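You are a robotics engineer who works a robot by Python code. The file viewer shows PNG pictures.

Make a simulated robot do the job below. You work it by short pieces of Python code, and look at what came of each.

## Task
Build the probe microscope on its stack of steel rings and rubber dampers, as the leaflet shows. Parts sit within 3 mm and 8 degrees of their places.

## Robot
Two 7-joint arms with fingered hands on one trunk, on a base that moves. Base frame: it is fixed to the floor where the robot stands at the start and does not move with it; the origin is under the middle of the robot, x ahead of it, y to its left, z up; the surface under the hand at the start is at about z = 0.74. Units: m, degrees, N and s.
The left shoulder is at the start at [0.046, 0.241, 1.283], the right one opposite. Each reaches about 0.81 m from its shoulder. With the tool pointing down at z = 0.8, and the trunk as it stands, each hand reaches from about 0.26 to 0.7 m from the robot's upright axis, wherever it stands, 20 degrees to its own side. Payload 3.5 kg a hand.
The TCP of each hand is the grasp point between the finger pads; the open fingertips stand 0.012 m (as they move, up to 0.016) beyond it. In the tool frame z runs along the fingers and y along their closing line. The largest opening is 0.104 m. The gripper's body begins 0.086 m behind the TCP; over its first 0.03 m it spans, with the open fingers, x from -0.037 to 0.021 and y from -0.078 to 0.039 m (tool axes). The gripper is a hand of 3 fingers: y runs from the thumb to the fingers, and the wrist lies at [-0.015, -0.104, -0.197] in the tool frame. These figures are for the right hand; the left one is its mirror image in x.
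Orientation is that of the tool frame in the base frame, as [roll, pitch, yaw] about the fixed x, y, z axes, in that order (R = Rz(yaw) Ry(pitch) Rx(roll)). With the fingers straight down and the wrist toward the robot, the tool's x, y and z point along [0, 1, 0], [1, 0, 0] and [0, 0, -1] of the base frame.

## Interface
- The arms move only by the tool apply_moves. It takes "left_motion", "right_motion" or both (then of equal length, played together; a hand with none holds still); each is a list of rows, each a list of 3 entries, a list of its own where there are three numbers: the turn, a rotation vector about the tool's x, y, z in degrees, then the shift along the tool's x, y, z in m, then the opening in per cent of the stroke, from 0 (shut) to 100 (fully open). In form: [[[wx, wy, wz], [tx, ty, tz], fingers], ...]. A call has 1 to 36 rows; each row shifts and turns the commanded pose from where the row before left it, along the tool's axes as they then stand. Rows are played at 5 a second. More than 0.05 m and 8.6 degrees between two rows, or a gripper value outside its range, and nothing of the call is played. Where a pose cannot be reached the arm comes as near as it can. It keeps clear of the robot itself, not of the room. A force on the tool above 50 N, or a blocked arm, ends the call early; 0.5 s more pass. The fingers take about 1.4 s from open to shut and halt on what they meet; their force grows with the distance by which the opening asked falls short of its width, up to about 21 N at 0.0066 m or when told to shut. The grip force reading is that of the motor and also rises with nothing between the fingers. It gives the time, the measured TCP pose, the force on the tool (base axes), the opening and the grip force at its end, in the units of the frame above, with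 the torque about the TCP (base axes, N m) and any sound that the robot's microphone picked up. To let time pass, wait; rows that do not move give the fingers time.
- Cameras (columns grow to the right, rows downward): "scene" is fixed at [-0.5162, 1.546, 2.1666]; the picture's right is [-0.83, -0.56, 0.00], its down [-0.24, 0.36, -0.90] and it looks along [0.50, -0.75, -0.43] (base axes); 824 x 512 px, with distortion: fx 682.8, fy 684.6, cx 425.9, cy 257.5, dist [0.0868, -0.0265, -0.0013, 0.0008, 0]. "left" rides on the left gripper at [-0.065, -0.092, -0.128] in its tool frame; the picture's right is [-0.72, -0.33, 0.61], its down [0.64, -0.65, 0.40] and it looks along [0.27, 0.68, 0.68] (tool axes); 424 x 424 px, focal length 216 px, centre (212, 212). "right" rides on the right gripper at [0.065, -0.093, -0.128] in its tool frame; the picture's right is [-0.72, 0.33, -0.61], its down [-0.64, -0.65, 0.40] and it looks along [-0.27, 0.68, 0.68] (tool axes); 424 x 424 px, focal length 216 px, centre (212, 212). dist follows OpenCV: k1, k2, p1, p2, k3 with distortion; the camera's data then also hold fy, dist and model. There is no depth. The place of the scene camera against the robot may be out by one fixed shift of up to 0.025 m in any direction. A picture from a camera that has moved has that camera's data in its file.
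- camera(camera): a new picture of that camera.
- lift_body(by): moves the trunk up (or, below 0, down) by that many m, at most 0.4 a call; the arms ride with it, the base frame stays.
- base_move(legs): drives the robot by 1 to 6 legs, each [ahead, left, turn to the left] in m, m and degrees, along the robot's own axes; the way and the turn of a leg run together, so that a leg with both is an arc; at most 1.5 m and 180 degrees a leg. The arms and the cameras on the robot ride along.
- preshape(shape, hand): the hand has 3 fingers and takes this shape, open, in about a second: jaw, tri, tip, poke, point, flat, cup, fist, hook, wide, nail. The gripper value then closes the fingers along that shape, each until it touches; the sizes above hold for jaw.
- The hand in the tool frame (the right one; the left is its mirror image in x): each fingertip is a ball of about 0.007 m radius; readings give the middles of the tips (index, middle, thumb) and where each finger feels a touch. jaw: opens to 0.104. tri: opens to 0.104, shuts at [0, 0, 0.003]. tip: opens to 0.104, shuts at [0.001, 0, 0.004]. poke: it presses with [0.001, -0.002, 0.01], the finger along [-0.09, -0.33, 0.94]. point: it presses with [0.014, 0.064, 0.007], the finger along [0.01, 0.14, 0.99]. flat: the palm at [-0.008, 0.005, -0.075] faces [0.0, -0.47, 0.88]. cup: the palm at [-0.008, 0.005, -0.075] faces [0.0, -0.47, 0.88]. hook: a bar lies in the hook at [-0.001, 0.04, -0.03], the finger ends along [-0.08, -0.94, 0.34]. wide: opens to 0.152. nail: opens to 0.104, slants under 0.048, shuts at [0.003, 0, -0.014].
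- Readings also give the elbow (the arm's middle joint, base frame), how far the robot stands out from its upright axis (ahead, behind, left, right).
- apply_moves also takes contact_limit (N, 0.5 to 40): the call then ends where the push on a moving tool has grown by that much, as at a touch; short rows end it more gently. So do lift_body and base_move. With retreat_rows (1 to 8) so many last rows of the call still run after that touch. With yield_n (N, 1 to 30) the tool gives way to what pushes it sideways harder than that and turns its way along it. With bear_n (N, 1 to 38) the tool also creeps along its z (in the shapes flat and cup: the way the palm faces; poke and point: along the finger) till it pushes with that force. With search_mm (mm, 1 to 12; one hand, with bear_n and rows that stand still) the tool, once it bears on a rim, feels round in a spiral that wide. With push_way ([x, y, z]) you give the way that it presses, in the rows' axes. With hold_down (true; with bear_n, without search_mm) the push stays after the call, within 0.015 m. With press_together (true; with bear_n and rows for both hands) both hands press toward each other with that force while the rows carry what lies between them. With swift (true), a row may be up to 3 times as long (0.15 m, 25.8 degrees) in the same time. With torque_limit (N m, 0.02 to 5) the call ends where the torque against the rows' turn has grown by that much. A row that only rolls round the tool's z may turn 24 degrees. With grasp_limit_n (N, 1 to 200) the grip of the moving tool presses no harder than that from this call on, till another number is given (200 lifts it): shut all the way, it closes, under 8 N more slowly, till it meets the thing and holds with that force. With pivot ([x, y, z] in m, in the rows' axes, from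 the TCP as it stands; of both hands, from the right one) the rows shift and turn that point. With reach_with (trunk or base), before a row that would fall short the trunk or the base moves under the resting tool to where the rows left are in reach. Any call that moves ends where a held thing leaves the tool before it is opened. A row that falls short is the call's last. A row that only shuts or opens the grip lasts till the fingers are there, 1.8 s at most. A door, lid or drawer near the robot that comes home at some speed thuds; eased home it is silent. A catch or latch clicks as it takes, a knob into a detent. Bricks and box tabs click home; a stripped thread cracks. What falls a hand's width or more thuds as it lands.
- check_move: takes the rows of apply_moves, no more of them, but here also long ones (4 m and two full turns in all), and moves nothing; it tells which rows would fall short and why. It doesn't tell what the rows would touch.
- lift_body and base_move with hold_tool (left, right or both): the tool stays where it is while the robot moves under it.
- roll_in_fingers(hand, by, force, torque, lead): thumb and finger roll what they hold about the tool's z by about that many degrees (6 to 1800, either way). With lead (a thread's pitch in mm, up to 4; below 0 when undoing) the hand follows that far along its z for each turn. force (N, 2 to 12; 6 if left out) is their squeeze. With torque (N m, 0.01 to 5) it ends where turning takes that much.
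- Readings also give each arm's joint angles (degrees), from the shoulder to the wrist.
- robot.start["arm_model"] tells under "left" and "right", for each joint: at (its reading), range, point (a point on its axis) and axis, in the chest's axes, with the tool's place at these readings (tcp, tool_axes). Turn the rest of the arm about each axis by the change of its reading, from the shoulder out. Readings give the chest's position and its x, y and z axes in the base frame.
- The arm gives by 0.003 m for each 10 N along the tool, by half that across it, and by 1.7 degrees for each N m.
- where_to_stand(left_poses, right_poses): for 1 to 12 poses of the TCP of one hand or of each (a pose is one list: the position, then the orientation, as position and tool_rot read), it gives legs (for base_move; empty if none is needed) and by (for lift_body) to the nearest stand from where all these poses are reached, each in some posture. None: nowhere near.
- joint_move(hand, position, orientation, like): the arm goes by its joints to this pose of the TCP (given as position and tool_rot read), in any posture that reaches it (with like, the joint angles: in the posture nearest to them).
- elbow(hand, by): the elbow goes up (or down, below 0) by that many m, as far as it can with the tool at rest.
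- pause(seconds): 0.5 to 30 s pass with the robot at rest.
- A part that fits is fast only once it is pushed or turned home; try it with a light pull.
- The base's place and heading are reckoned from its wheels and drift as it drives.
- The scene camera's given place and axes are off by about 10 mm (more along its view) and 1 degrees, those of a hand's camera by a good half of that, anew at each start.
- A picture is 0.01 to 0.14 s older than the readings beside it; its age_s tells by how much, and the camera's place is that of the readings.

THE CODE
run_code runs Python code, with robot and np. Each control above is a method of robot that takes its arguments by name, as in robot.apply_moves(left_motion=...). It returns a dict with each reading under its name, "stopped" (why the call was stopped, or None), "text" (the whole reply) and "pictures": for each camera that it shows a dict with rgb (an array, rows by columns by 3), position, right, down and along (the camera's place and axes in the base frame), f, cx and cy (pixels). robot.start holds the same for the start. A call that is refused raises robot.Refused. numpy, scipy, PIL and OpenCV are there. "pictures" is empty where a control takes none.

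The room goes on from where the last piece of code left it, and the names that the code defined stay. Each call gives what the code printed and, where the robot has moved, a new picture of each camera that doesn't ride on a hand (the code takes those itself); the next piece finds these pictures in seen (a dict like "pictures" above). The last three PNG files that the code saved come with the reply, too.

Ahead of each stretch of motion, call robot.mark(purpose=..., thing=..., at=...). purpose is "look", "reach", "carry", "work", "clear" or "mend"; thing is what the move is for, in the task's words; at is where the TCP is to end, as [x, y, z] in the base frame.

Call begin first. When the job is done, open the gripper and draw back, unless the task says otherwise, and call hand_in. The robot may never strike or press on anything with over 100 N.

Request:
begin()

```text
The code runs in /workdir/runs/start0.
time_s: 0.0
left_position: [0.455, 0.1083, 1.0594]
left_tool_rot: [-180.0, 0.0, 90.0]
left_force: [0.1, -1.3, 0.1]
left_moment: [0.02, 0.01, -0.05]
left_opening: 0.1037
left_finger_force: 0.1
left_shape: jaw
left_fingertips: [[-0.0056, 0.0579, 0.0025], [0.0108, 0.0596, 0.0041], [0.0005, -0.0585, 0.0025]]
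left_joint angles: [30.1, -8.3, -19.4, 123.2, -12.5, -114.8, 12.5]
left_elbow: [0.2031, 0.1912, 1.0309]
right_position: [0.3968, -0.3416, 0.9943]
right_tool_rot: [-180.0, -0.1, 90.0]
right_force: [-1.1, 0.1, 0.3]
right_moment: [-0.02, 0.03, 0.0]
right_opening: 0.1039
right_finger_force: 0.2
right_shape: jaw
right_fingertips: [[0.0064, 0.0579, 0.0032], [-0.0111, 0.0591, 0.0035], [-0.0003, -0.0584, 0.0018]]
right_joint angles: [-0.5, 50.8, 3.9, 132.3, 39.0, -81.7, 29.7]
right_elbow: [0.0596, -0.4752, 1.0937]
trunk travel left (down, up): [-0.379, 0.375]
robot x, y, heading: [-0.0008, -0.0001, 0.2]
stands out: [0.531, 0.24, 0.3, 0.553]
chest position: [0.0249, 0.0012, 1.286]
chest axes: [[0.9973, 0.0, -0.073], [0.0, 1.0, 0.0], [0.073, 0.0, 0.9973]]
at 0 s; pictures: scene
```

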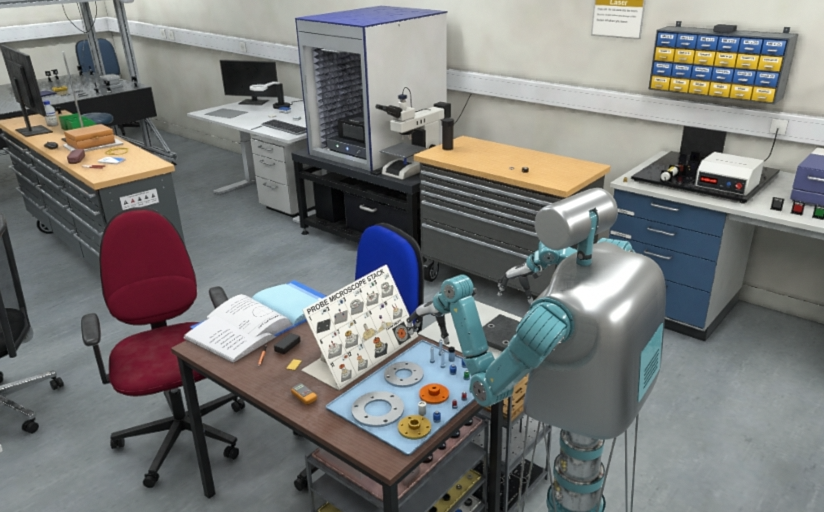

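```python
from PIL import Image
import cv2, json
print(robot.start.keys())
P={}
for c in ['scene','left','right']:
    r=robot.camera(camera=c)
    p=r['pictures'][c]
    P[c]=p
    print(c,{k:v for k,v in p.items() if k!='rgb'})
    im=Image.fromarray(p['rgb'])
    if c=='scene':
        im.crop((280,240,560,480)).resize((1400,1200),Image.LANCZOS).save('s.png')
    else:
        im.resize((1272,1272),Image.LANCZOS).save(c+'.png')
print(robot.start['arm_model'])
```

```text
dict_keys(['stopped', 'text', 'time_s', 'left_position', 'left_tool_rot', 'left_force', 'left_moment', 'left_opening', 'left_finger_force', 'left_shape', 'left_fingertips', 'left_joint angles', 'left_elbow', 'right_position', 'right_tool_rot', 'right_force', 'right_moment', 'right_opening', 'right_finger_force', 'right_shape', 'right_fingertips', 'right_joint angles', 'right_elbow', 'trunk travel left (down, up)', 'robot x, y, heading', 'stands out', 'chest position', 'chest axes', 'pictures', 'arm_model'])
scene {'position': array([-0.5162,  1.546 ,  2.1666]), 'right': array([-0.8315, -0.5556,  0.    ]), 'down': array([-0.2409,  0.3605, -0.9011]), 'along': array([ 0.5006, -0.7492, -0.4336]), 'f': 682.8, 'cx': 425.9, 'cy': 257.5, 'fy': 684.6, 'dist': array([ 0.0868, -0.0265, -0.0013,  0.0008,  0.    ]), 'model': 'radial', 'age_s': 0.1}
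left {'position': array([0.3626, 0.0443, 1.1868]), 'right': array([-0.3249, -0.7188, -0.6147]), 'down': array([-0.6527,  0.6407, -0.4043]), 'along': array([ 0.6844,  0.2699, -0.6774]), 'f': 216.3, 'cx': 212.0, 'cy': 212.0, 'age_s': 0.118}
right {'position': array([ 0.3035, -0.2758,  1.1213]), 'right': array([ 0.327 , -0.7194,  0.6128]), 'down': array([-0.6525, -0.641 , -0.4043]), 'along': array([ 0.6837, -0.2677, -0.679 ]), 'f': 216.3, 'cx': 212.0, 'cy': 212.0, 'age_s': 0.11}
{'left': {'at': [30.14, -8.25, -19.36, 123.17, -12.52, -114.81, 12.46], 'range': [[-66.0, 170.0], [-23.0, 147.0], [-147.0, 147.0], [2.0, 144.0], [-164.0, 164.0], [-115.0, 115.0], [-172.0, 172.0]], 'point': [[0.02, 0.1735, 0.0], [0.02, 0.2405, 0.0], [0.065, 0.2275, -0.0774], [0.1926, 0.1878, -0.2433], [0.2519, 0.1617, -0.1757], [0.3259, 0.1246, -0.0055], [0.3621, 0.1246, -0.0469]], 'axis': [[0.0, -1.0, 0.0], [0.8648, 0.0, 0.5021], [-0.4969, 0.1435, 0.8558], [-0.3546, -0.9337, -0.0493], [-0.3911, 0.196, -0.8992], [-0.1621, -0.9764, -0.1424], [-0.6583, -0.0004, 0.7528]], 'slides': [False, False, False, False, False, False, False], 'tcp': [0.4444, 0.1096, -0.1946], 'tool_axes': [[-0.0003, 1.0, 0.0004], [0.9974, 0.0002, 0.0727], [0.0727, 0.0004, -0.9974]]}, 'right': {'at': [-0.53, 50.84, 3.89, 132.33, 38.99, -81.7, 29.68], 'range': [[-66.0, 170.0], [-23.0, 147.0], [-147.0, 147.0], [2.0, 144.0], [-164.0, 164.0], [-115.0, 115.0], [-172.0, 172.0]], 'point': [[0.02, -0.1735, 0.0], [0.02, -0.2405, 0.0], [0.0195, -0.3107, -0.0571], [0.0469, -0.4756, -0.1892], [0.1322, -0.4492, -0.161], [0.2726, -0.3564, -0.0745], [0.3089, -0.3564, -0.1158]], 'axis': [[0.0, -1.0, 0.0], [-1.0, 0.0, 0.0093], [-0.0058, -0.7754, -0.6314], [-0.0607, -0.63, 0.7742], [0.7419, 0.4904, 0.4573], [0.373, -0.8685, 0.3265], [0.6585, -0.0001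, -0.7526]], 'slides': [False, False, False, False, False, False, False], 'tcp': [0.3912, -0.3413, -0.2636], 'tool_axes': [[-0.0003, 1.0, -0.0004], [0.9973, 0.0004, 0.073], [0.073, -0.0004, -0.9973]]}}
at 0 s; pictures: s.png, left.png, right.png
```

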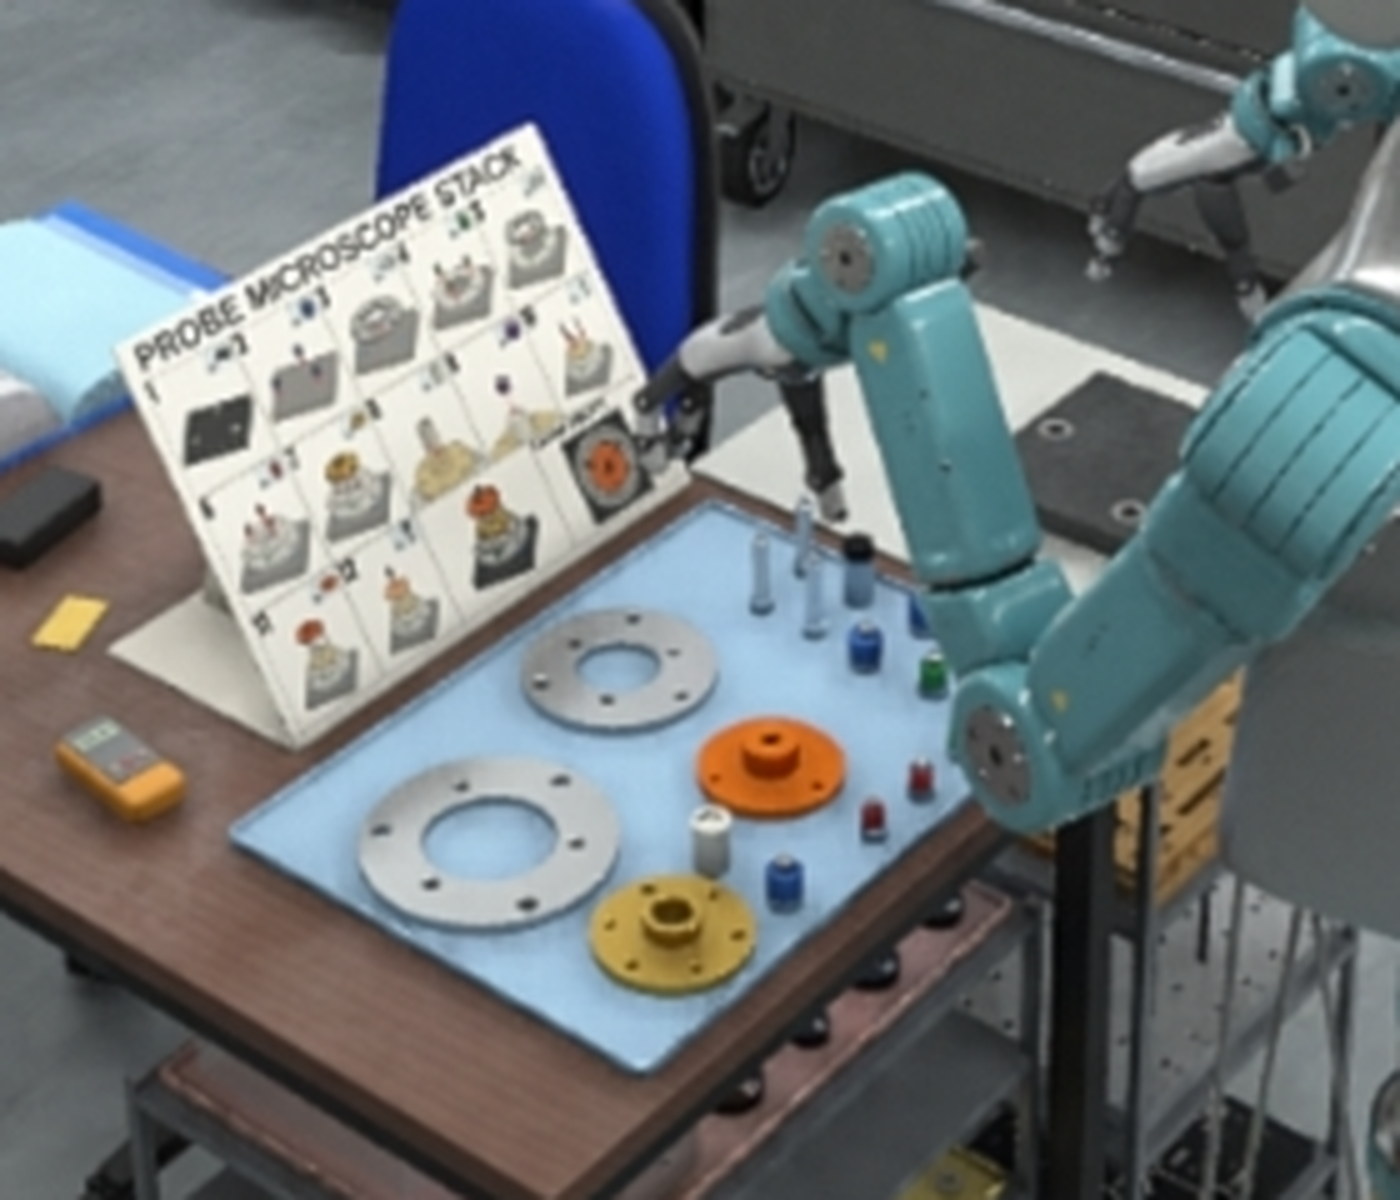

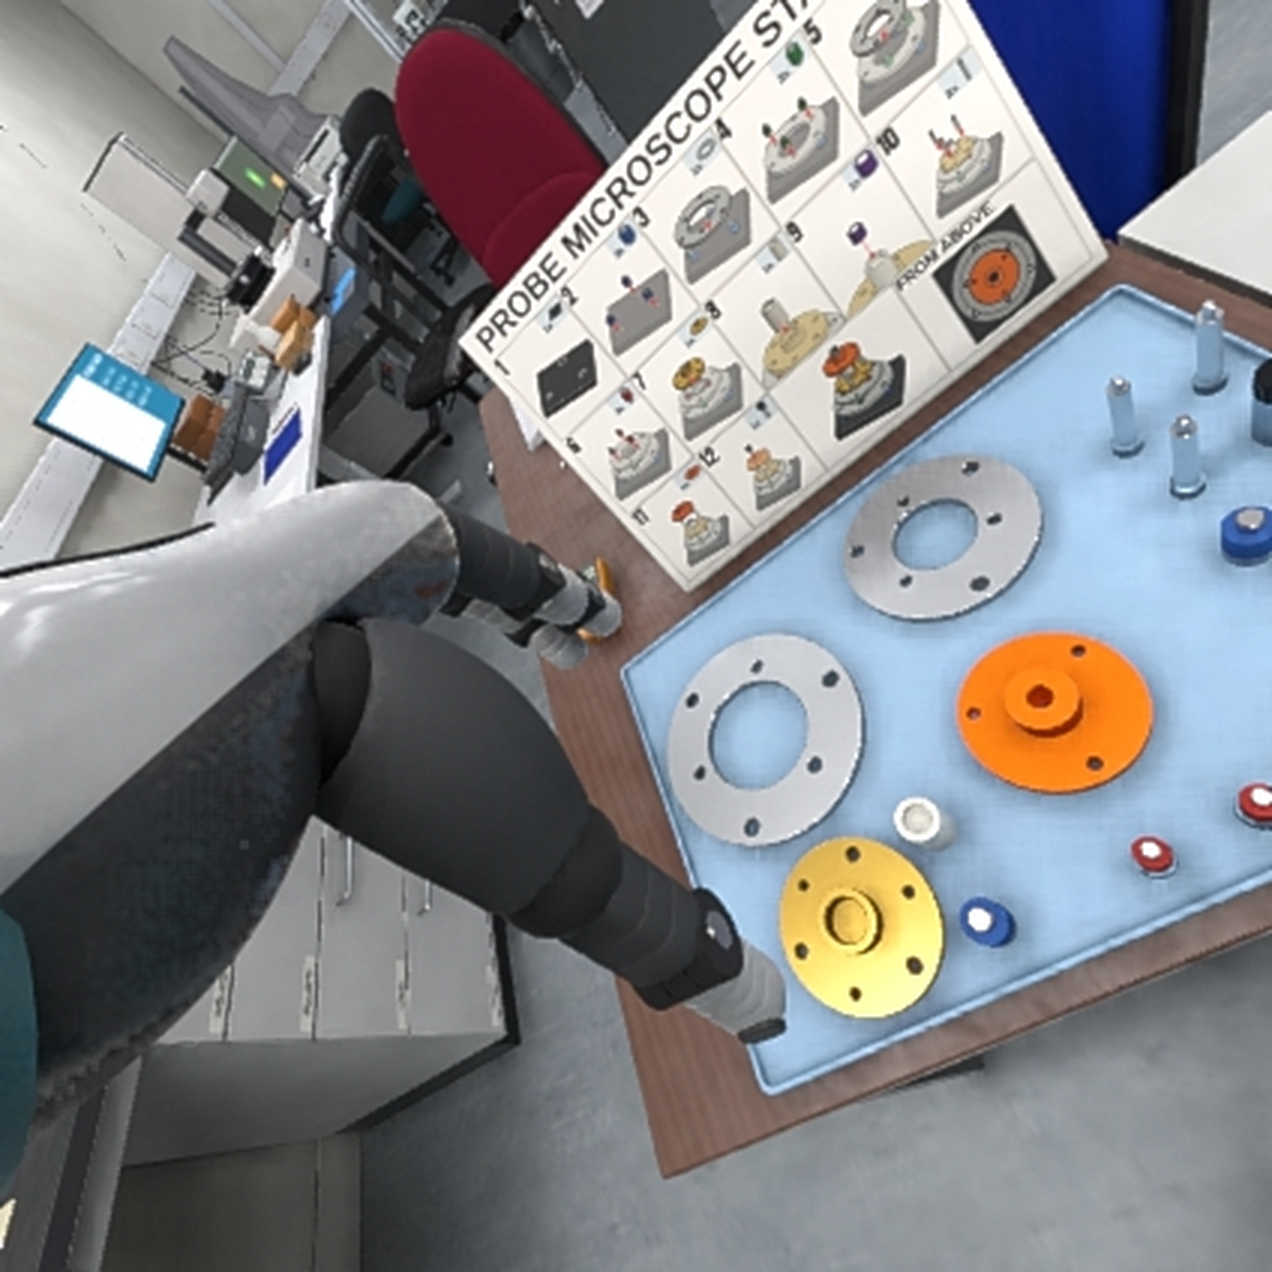

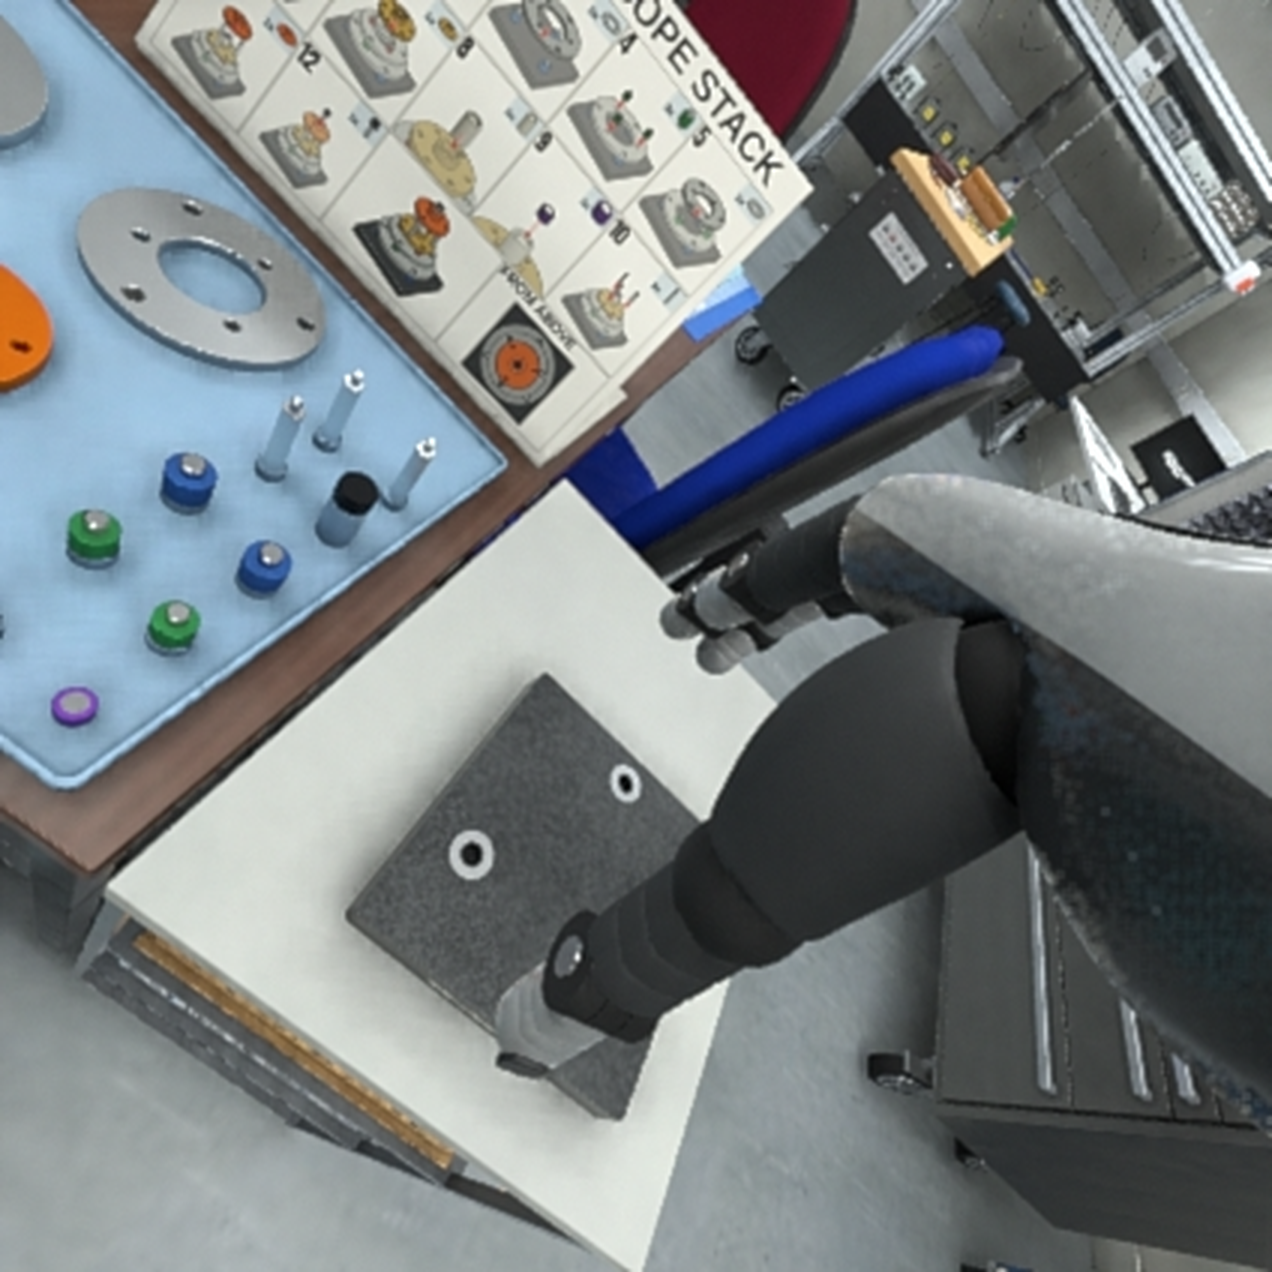

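```python
def grab(c,n=6):
    acc=None
    for i in range(n):
        p=robot.camera(camera=c)['pictures'][c]
        acc=p['rgb'].astype(np.float32) if acc is None else acc+p['rgb']
    q=dict(p); q['rgb']=(acc/n)
    return q
P0={c:grab(c,8) for c in ['scene','left','right']}
def ray(p,u,v):
    x=(u-p['cx'])/p['f']; y=(v-p['cy'])/p.get('fy',p['f'])
    if 'dist' in p:
        K=np.array([[p['f'],0,p['cx']],[0,p['fy'],p['cy']],[0,0,1]])
        x,y=cv2.undistortPoints(np.array([[[u,v]]],float),K,np.array(p['dist']))[0,0]
    d=np.array(p['right'])*x+np.array(p['down'])*y+np.array(p['along'])
    return np.array(p['position']),d/np.linalg.norm(d)
def proj(p,X):
    X=np.asarray(X,float); d=X-np.array(p['position'])
    z=d@p['along']; x=d@p['right']/z; y=d@p['down']/z
    if 'dist' in p:
        k1,k2,p1,p2,k3=p['dist']; r2=x*x+y*y
        s=1+k1*r2+k2*r2*r2
        x,y=x*s+2*p1*x*y+p2*(r2+2*x*x), y*s+p1*(r2+2*y*y)+2*p2*x*y
    return np.stack([p['cx']+p['f']*x,p['cy']+p.get('fy',p['f'])*y],-1)
def onz(p,u,v,z):
    o,d=ray(p,u,v); return o+d*(z-o[2])/d[2]
def tri(obs):
    A=np.zeros((3,3));b=np.zeros(3);R=[]
    for p,u,v in obs:
        o,d=ray(p,u,v);M=np.eye(3)-np.outer(d,d);A+=M;b+=M@o;R.append((o,M))
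    X=np.linalg.solve(A,b)
    return X,[np.linalg.norm(M@(X-o)) for o,M in R]
def u8(a): return np.clip(a,0,255).astype(np.uint8)
def rect(p,O,ex,ey,W,H,res):
    xs,ys=np.meshgrid(np.arange(int(W/res))*res,np.arange(int(H/res))*res)
    X=np.asarray(O)+xs[...,None]*np.asarray(ex)+ys[...,None]*np.asarray(ey)
    uv=proj(p,X).astype(np.float32)
    return u8(cv2.remap(p['rgb'].astype(np.float32),uv[...,0],uv[...,1],cv2.INTER_LANCZOS4))
def save(a,n): Image.fromarray(u8(a)).save(n)
L,R_,S=P0['left'],P0['right'],P0['scene']
def l(u,v): return (L,(u+.5)/3-.5,(v+.5)/3-.5)
def r(u,v): return (R_,(u+.5)/3-.5,(v+.5)/3-.5)
def s(u,v): return (S,280+(u+.5)/5-.5,240+(v+.5)/5-.5)
print('BR',tri([l(1108,257),r(538,467)]),tri([l(1108,257),r(538,467),s(690,480)]))
print('BL',tri([l(688,591),r(137,40)]),tri([l(688,591),s(295,748)]))
print('TL',tri([l(459,343),s(113,345)]))
print('TR',tri([r(815,187),s(532,122)]))
print('mat BR',tri([l(1122,286),r(507,462)]))
print('post',tri([l(1120,383),r(355,378)]),tri([l(1185,425),r(294,404)]),tri([l(1210,308),r(428,444)]))
print('blue',tri([l(1249,518),r(192,463)]))
print('ring holes',tri([l(970,467),r(305,324)]),tri([l(980,584),r(133,294)]),tri([l(856,550),r(193,207)]))
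```

```text
BR (array([ 0.77893574, -0.27124095,  0.73453182]), [np.float64(0.0055692052023851475), np.float64(0.005569205202384953)]) (array([ 0.74300379, -0.26505791,  0.76865954]), [np.float64(0.017769242275597053), np.float64(0.010283675411736005), np.float64(0.012023847665465407)])
BL (array([0.80919696, 0.15165608, 0.74221495]), [np.float64(0.002285230448799907), np.float64(0.0022852304488000454)]) (array([0.7758999 , 0.14350595, 0.77345672]), [np.float64(0.0034042550981431747), np.float64(0.0034042550981431287)])
TL (array([0.92092567, 0.13402505, 1.02271694]), [np.float64(0.006122296519146938), np.float64(0.006122296519146867)])
TR (array([ 0.89250279, -0.28942431,  1.01867033]), [np.float64(0.008844874690881814), np.float64(0.008844874690881776)])
mat BR (array([ 0.74185082, -0.24959198,  0.74344268]), [np.float64(0.0035053982772067656), np.float64(0.0035053982772067878)])
post (array([ 0.63070626, -0.15483561,  0.80605795]), [np.float64(0.0033890429534939423), np.float64(0.003389042953493762)]) (array([ 0.58212882, -0.14964858,  0.80549909]), [np.float64(0.0033428725157014644), np.float64(0.003342872515701195)]) (array([ 0.63121678, -0.2117029 ,  0.80589036]), [np.float64(0.003965304811209521), np.float64(0.003965304811209731)])
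blue (array([ 0.53105473, -0.13683315,  0.77447338]), [np.float64(0.004754077574800008), np.float64(0.0047540775747998)])
ring holes (array([ 0.69592171, -0.08504078,  0.75060894]), [np.float64(0.004369008866771935), np.float64(0.0043690088667719985)]) (array([ 0.61294015, -0.02752659,  0.75092024]), [np.float64(0.0037061394451118027), np.float64(0.0037061394451119267)]) (array([0.70599085, 0.01449776, 0.75102885]), [np.float64(0.003256303344566216), np.float64(0.0032563033445664863)])
at 0 s; pictures: none, as the robot has not moved
```

```python
BL=np.array([0.809,0.152,0.742]);BR=np.array([0.779,-0.271,0.738])
ex=(BR-BL);W=np.linalg.norm(ex);ex/=W
print(W, ex)
# TL from left ray: perpendicular to ex
o,d=ray(*l(459,343)); t=((BL-o)@ex)/(d@ex); print(o+d*t)
o2,d2=ray(*r(815,187)); t=((BR-o2)@ex)/(d2@ex); print(o2+d2*t)
TL=np.array([0.945,0.142,1.005])
ey=BL-TL;H=np.linalg.norm(ey);ey/=H;print(H)
save(rect(L,TL-0.02*ex-0.03*ey,ex,ey,W+0.04,H+0.05,0.0003),'left.png')
save(rect(R_,TL-0.02*ex-0.03*ey,ex,ey,W+0.04,H+0.05,0.0003),'right.png')
```

```text
0.42408136011855085 [-0.07074114 -0.99745011 -0.00943215]
[0.94170602 0.14004967 1.01045232]
[ 0.96941768 -0.28694523  0.99607506]
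0.2962515822742554
at 0 s; pictures: left.png, right.png
```

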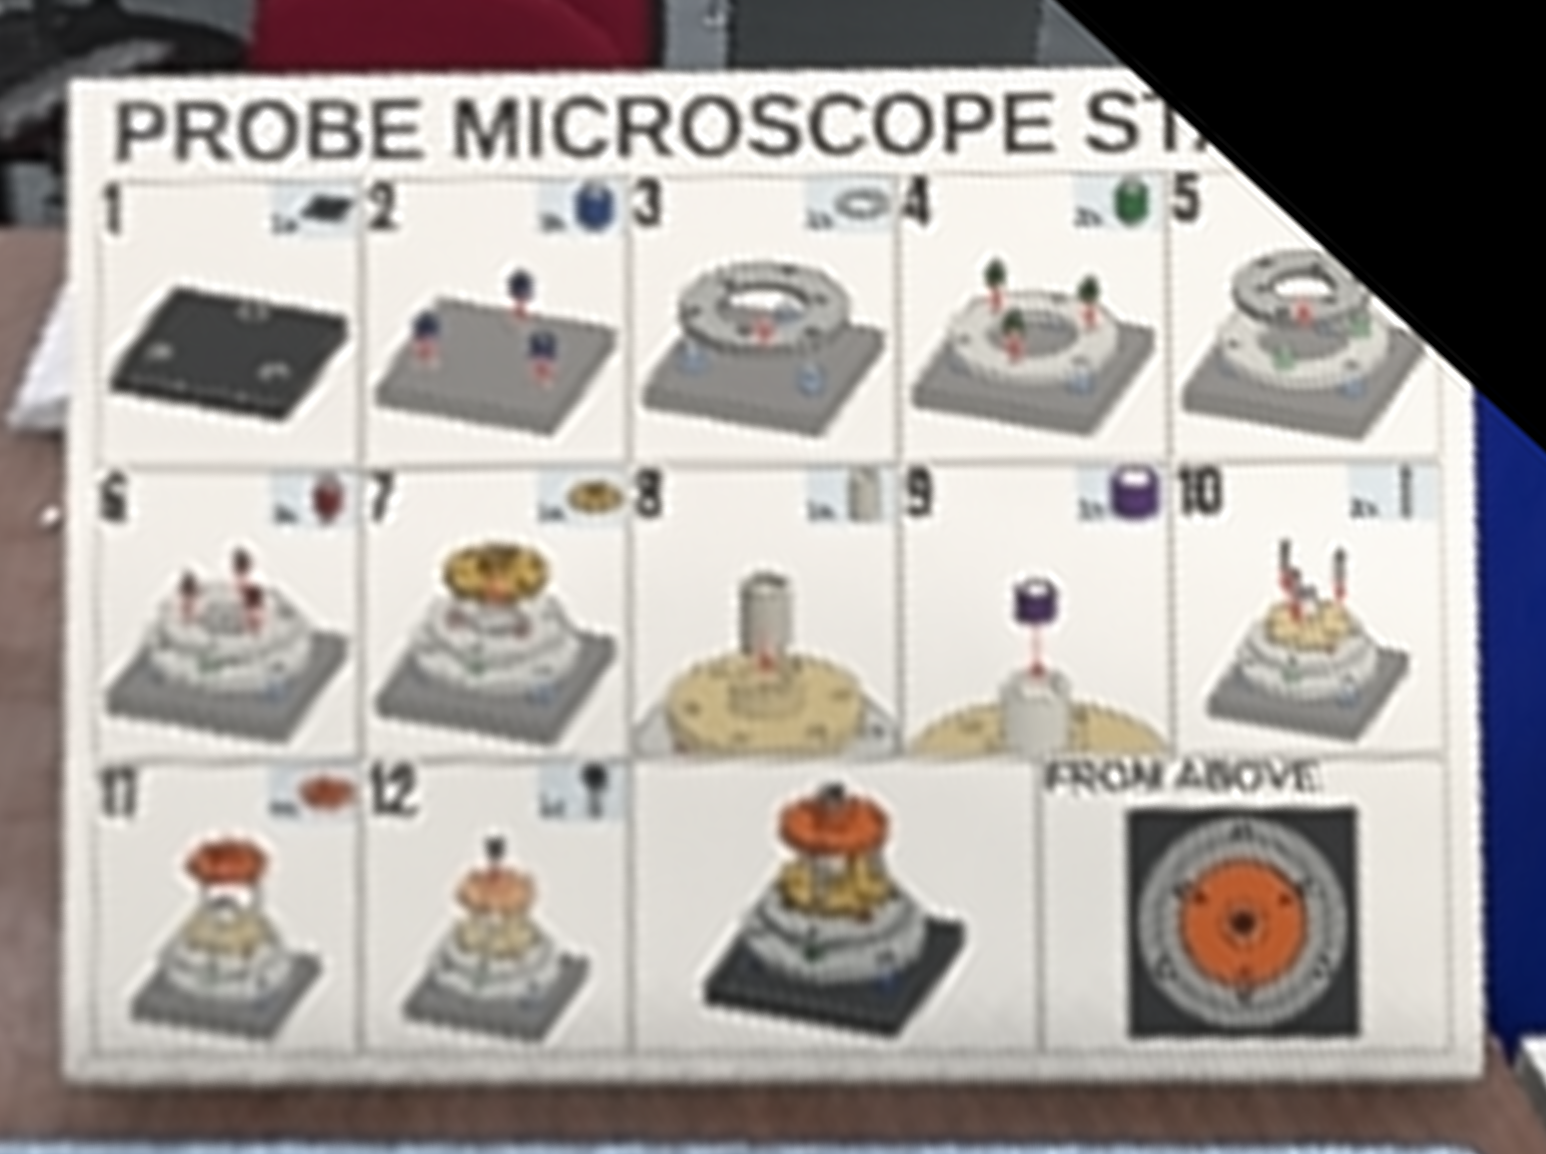

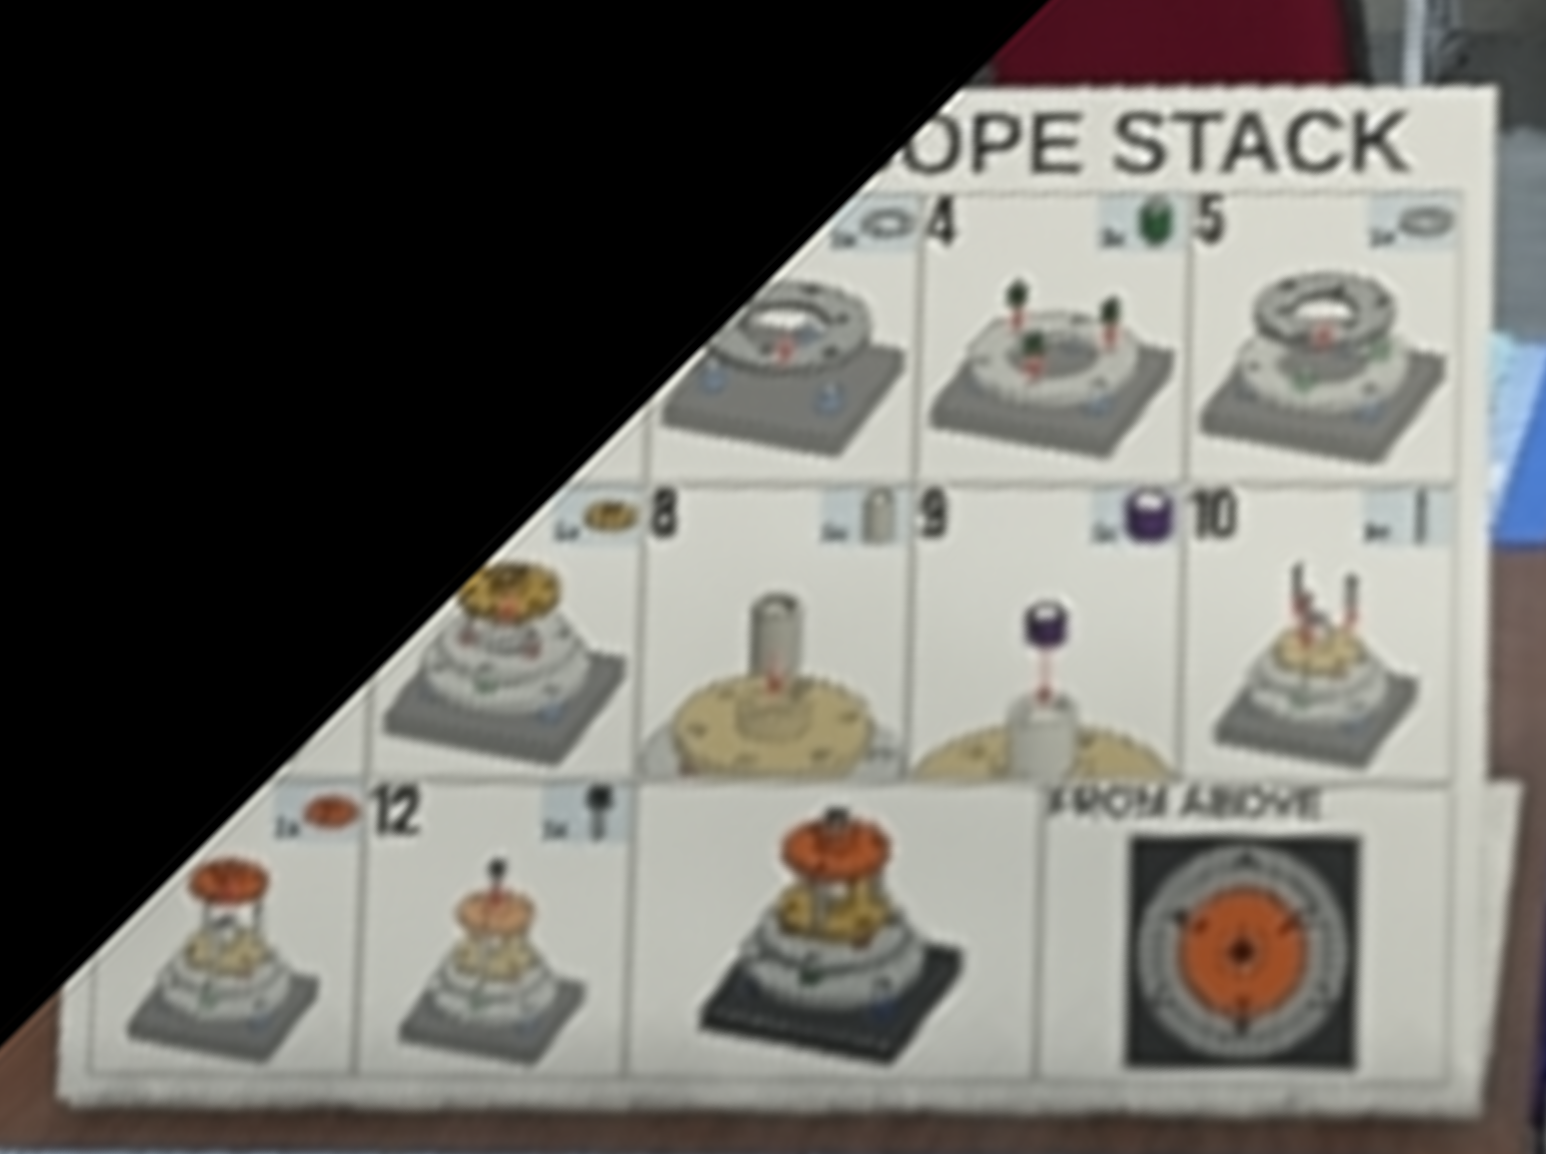

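```python
def top(p,x0,x1,y0,y1,z,res=0.0004):
    # image up = +x, left = +y
    return rect(p,[x1,y1,z],[0,-1,0],[-1,0,0],y1-y0,x1-x0,res)
save(top(L,0.30,0.80,-0.32,0.28,0.745),'left.png')
save(top(R_,0.25,0.80,-0.65,0.0,0.745),'right.png')
save(top(S,0.25,0.80,-0.65,0.28,0.775,0.0006),'s.png')
```

```text
at 0 s; pictures: left.png, right.png, s.png
```

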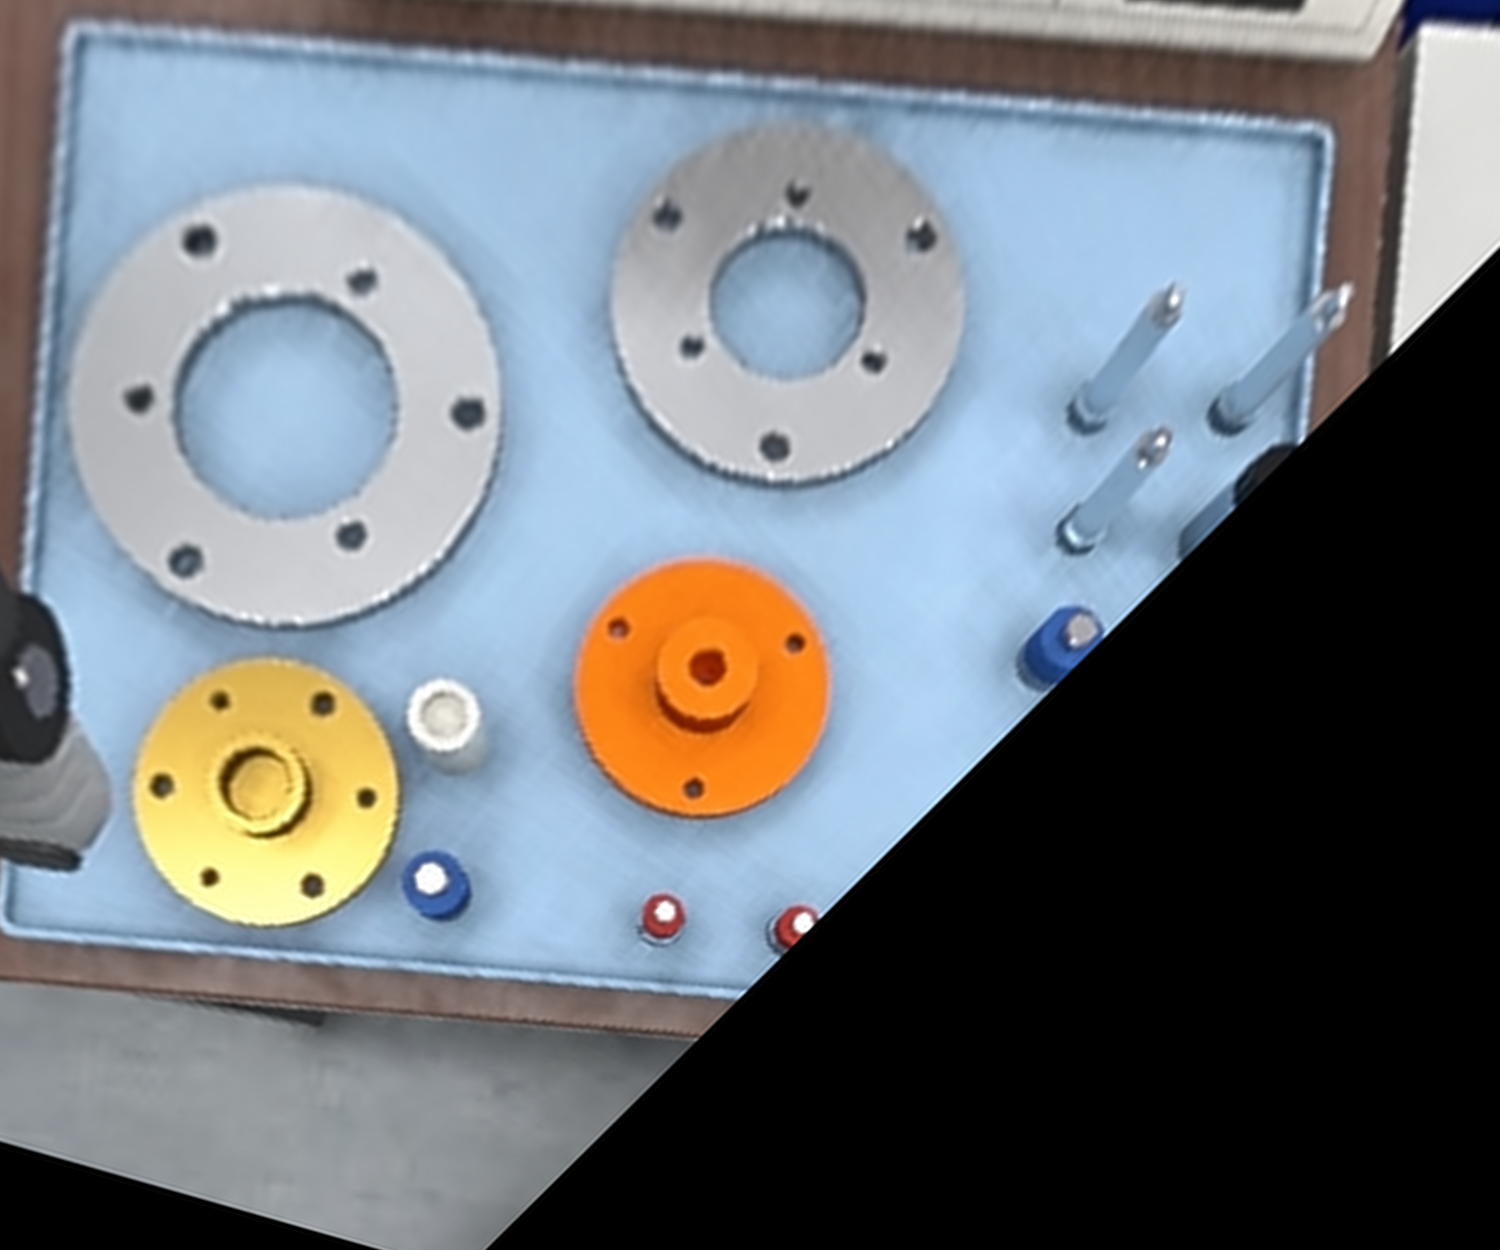

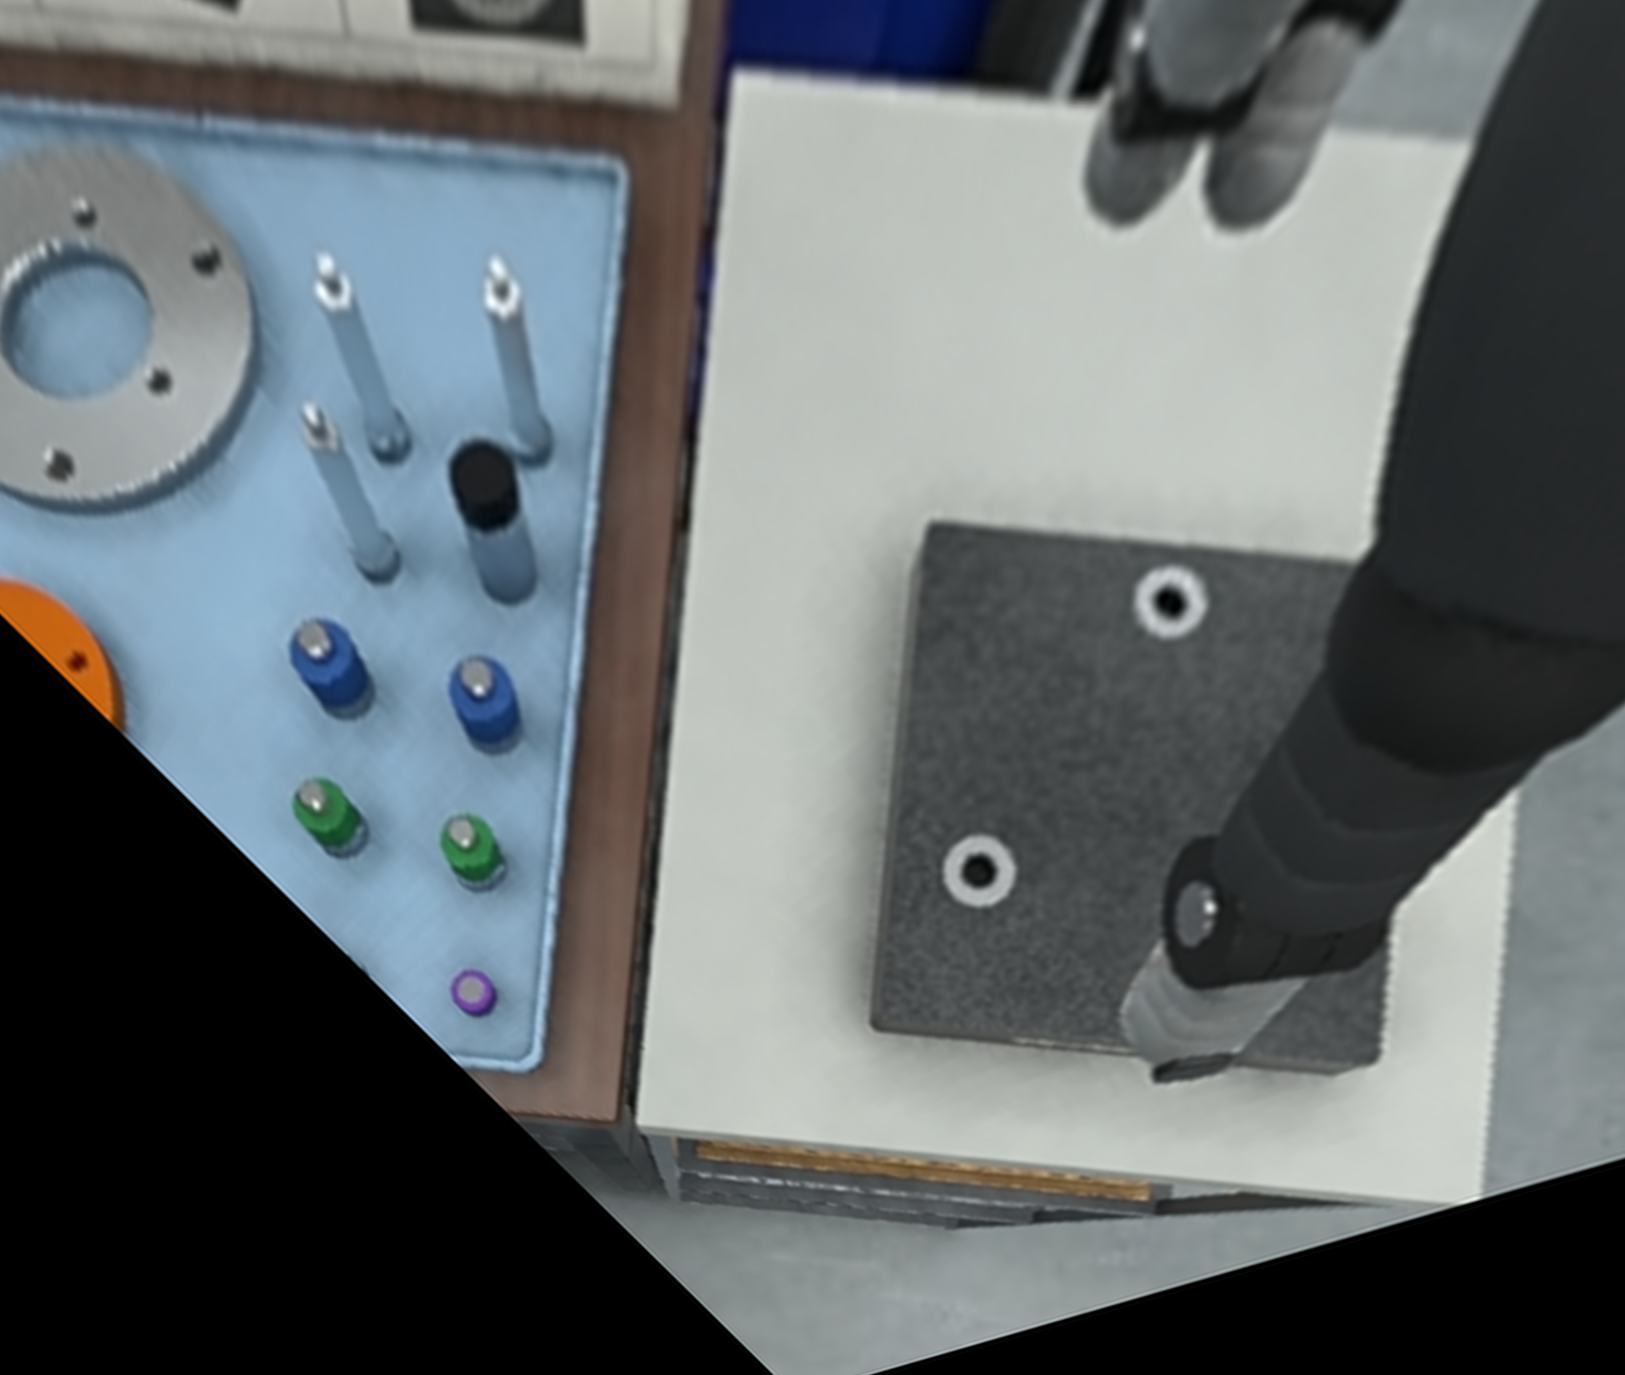

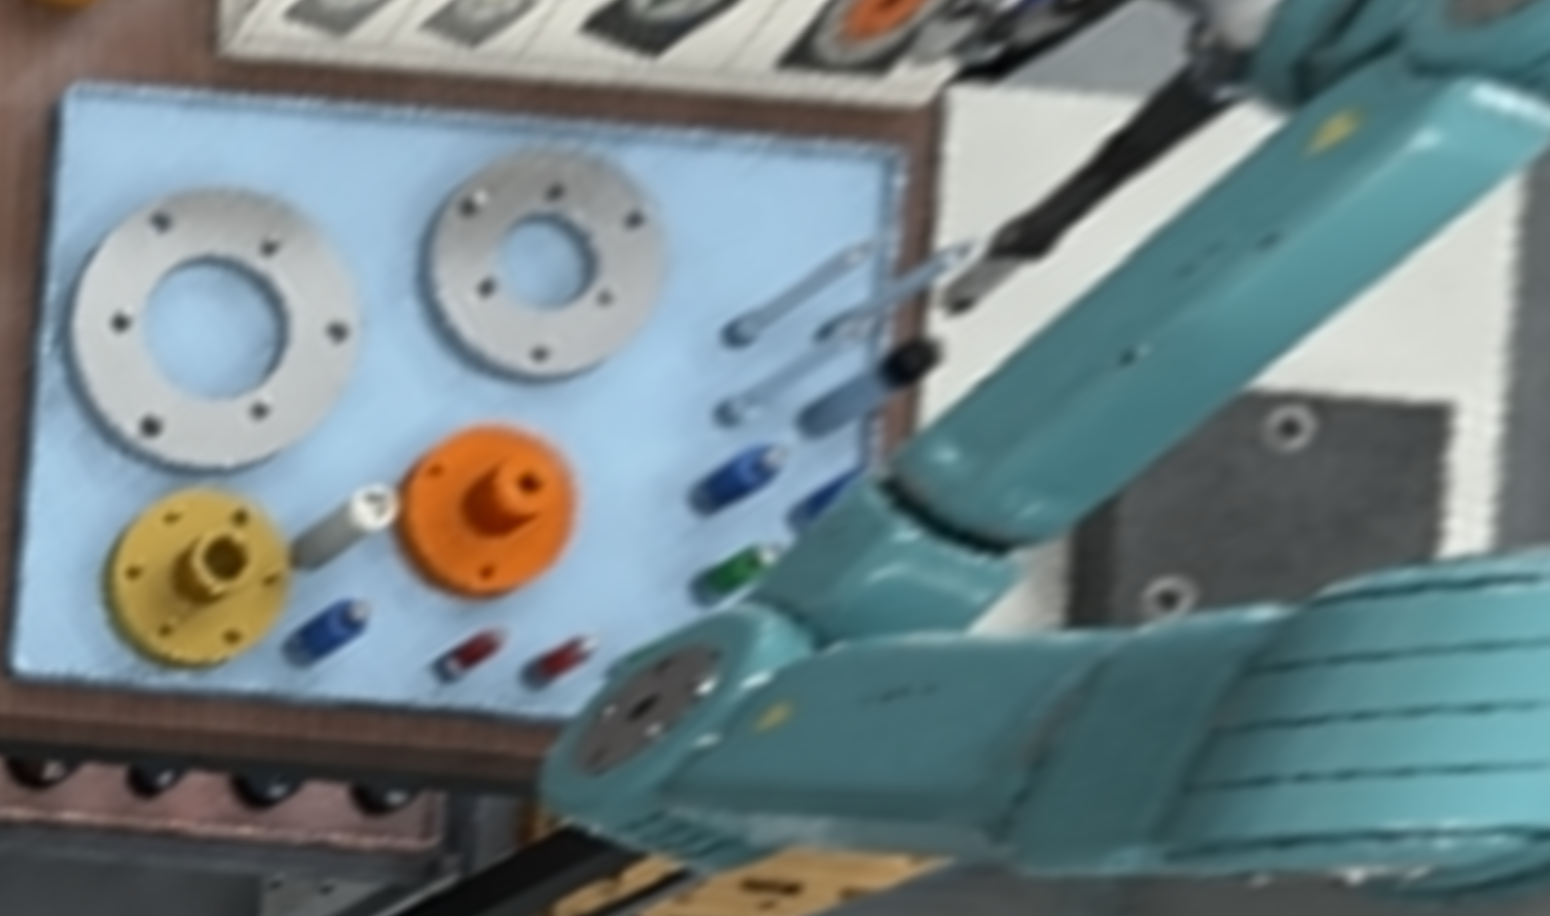

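```python
from scipy.spatial.transform import Rotation as Rot
def Rdown(yaw): return Rot.from_euler('xyz',[180,0,90+yaw],degrees=True)
def pose(x,y,z,yaw): return [x,y,z,180,0,90+yaw]
sets={
'small':[pose(0.445,0.105,0.76,40),pose(0.63,-0.155,0.79,10),pose(0.55,-0.455,0.79,0),pose(0.44,-0.51,0.79,0),pose(0.41,-0.19,0.75,0),pose(0.48,-0.45,0.98,0)],
'brass':[pose(0.483,0.173,0.76,40),pose(0.48,-0.45,0.88,-50),pose(0.48,-0.45,0.88,69)],
'bigring':[pose(0.59,0.125,0.75,40),pose(0.42,-0.46,0.8,8)],
'smallring':[pose(0.679,-0.035,0.75,15),pose(0.48,-0.45,0.84,15)],
'smallring2':[pose(0.63,-0.048,0.75,15),pose(0.43,-0.46,0.84,15)],
}
for k,v in sets.items():
    try:
        r_=robot.where_to_stand(right_poses=v); print(k,r_['text'])
    except Exception as e: print(k,'ERR',e)
allp=sum(sets.values(),[])
print(robot.where_to_stand(right_poses=[allp[i] for i in [0,1,2,3,4,5,6,9,10,11,12]])['text'])
import inspect
print([m for m in dir(robot) if not m.startswith('_')])
```

```text
small legs: [[0.075, 0.0, 0.0]]
by: -0.1
brass legs: [[0.0, 0.0, 15.0]]
by: -0.2
bigring legs: []
by: -0.3
smallring legs: []
by: -0.3
smallring2 legs: []
by: -0.2
legs: [[0.15, 0.075, 0.0]]
by: -0.1
['Refused', 'start']
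at 0 s; pictures: scene
```

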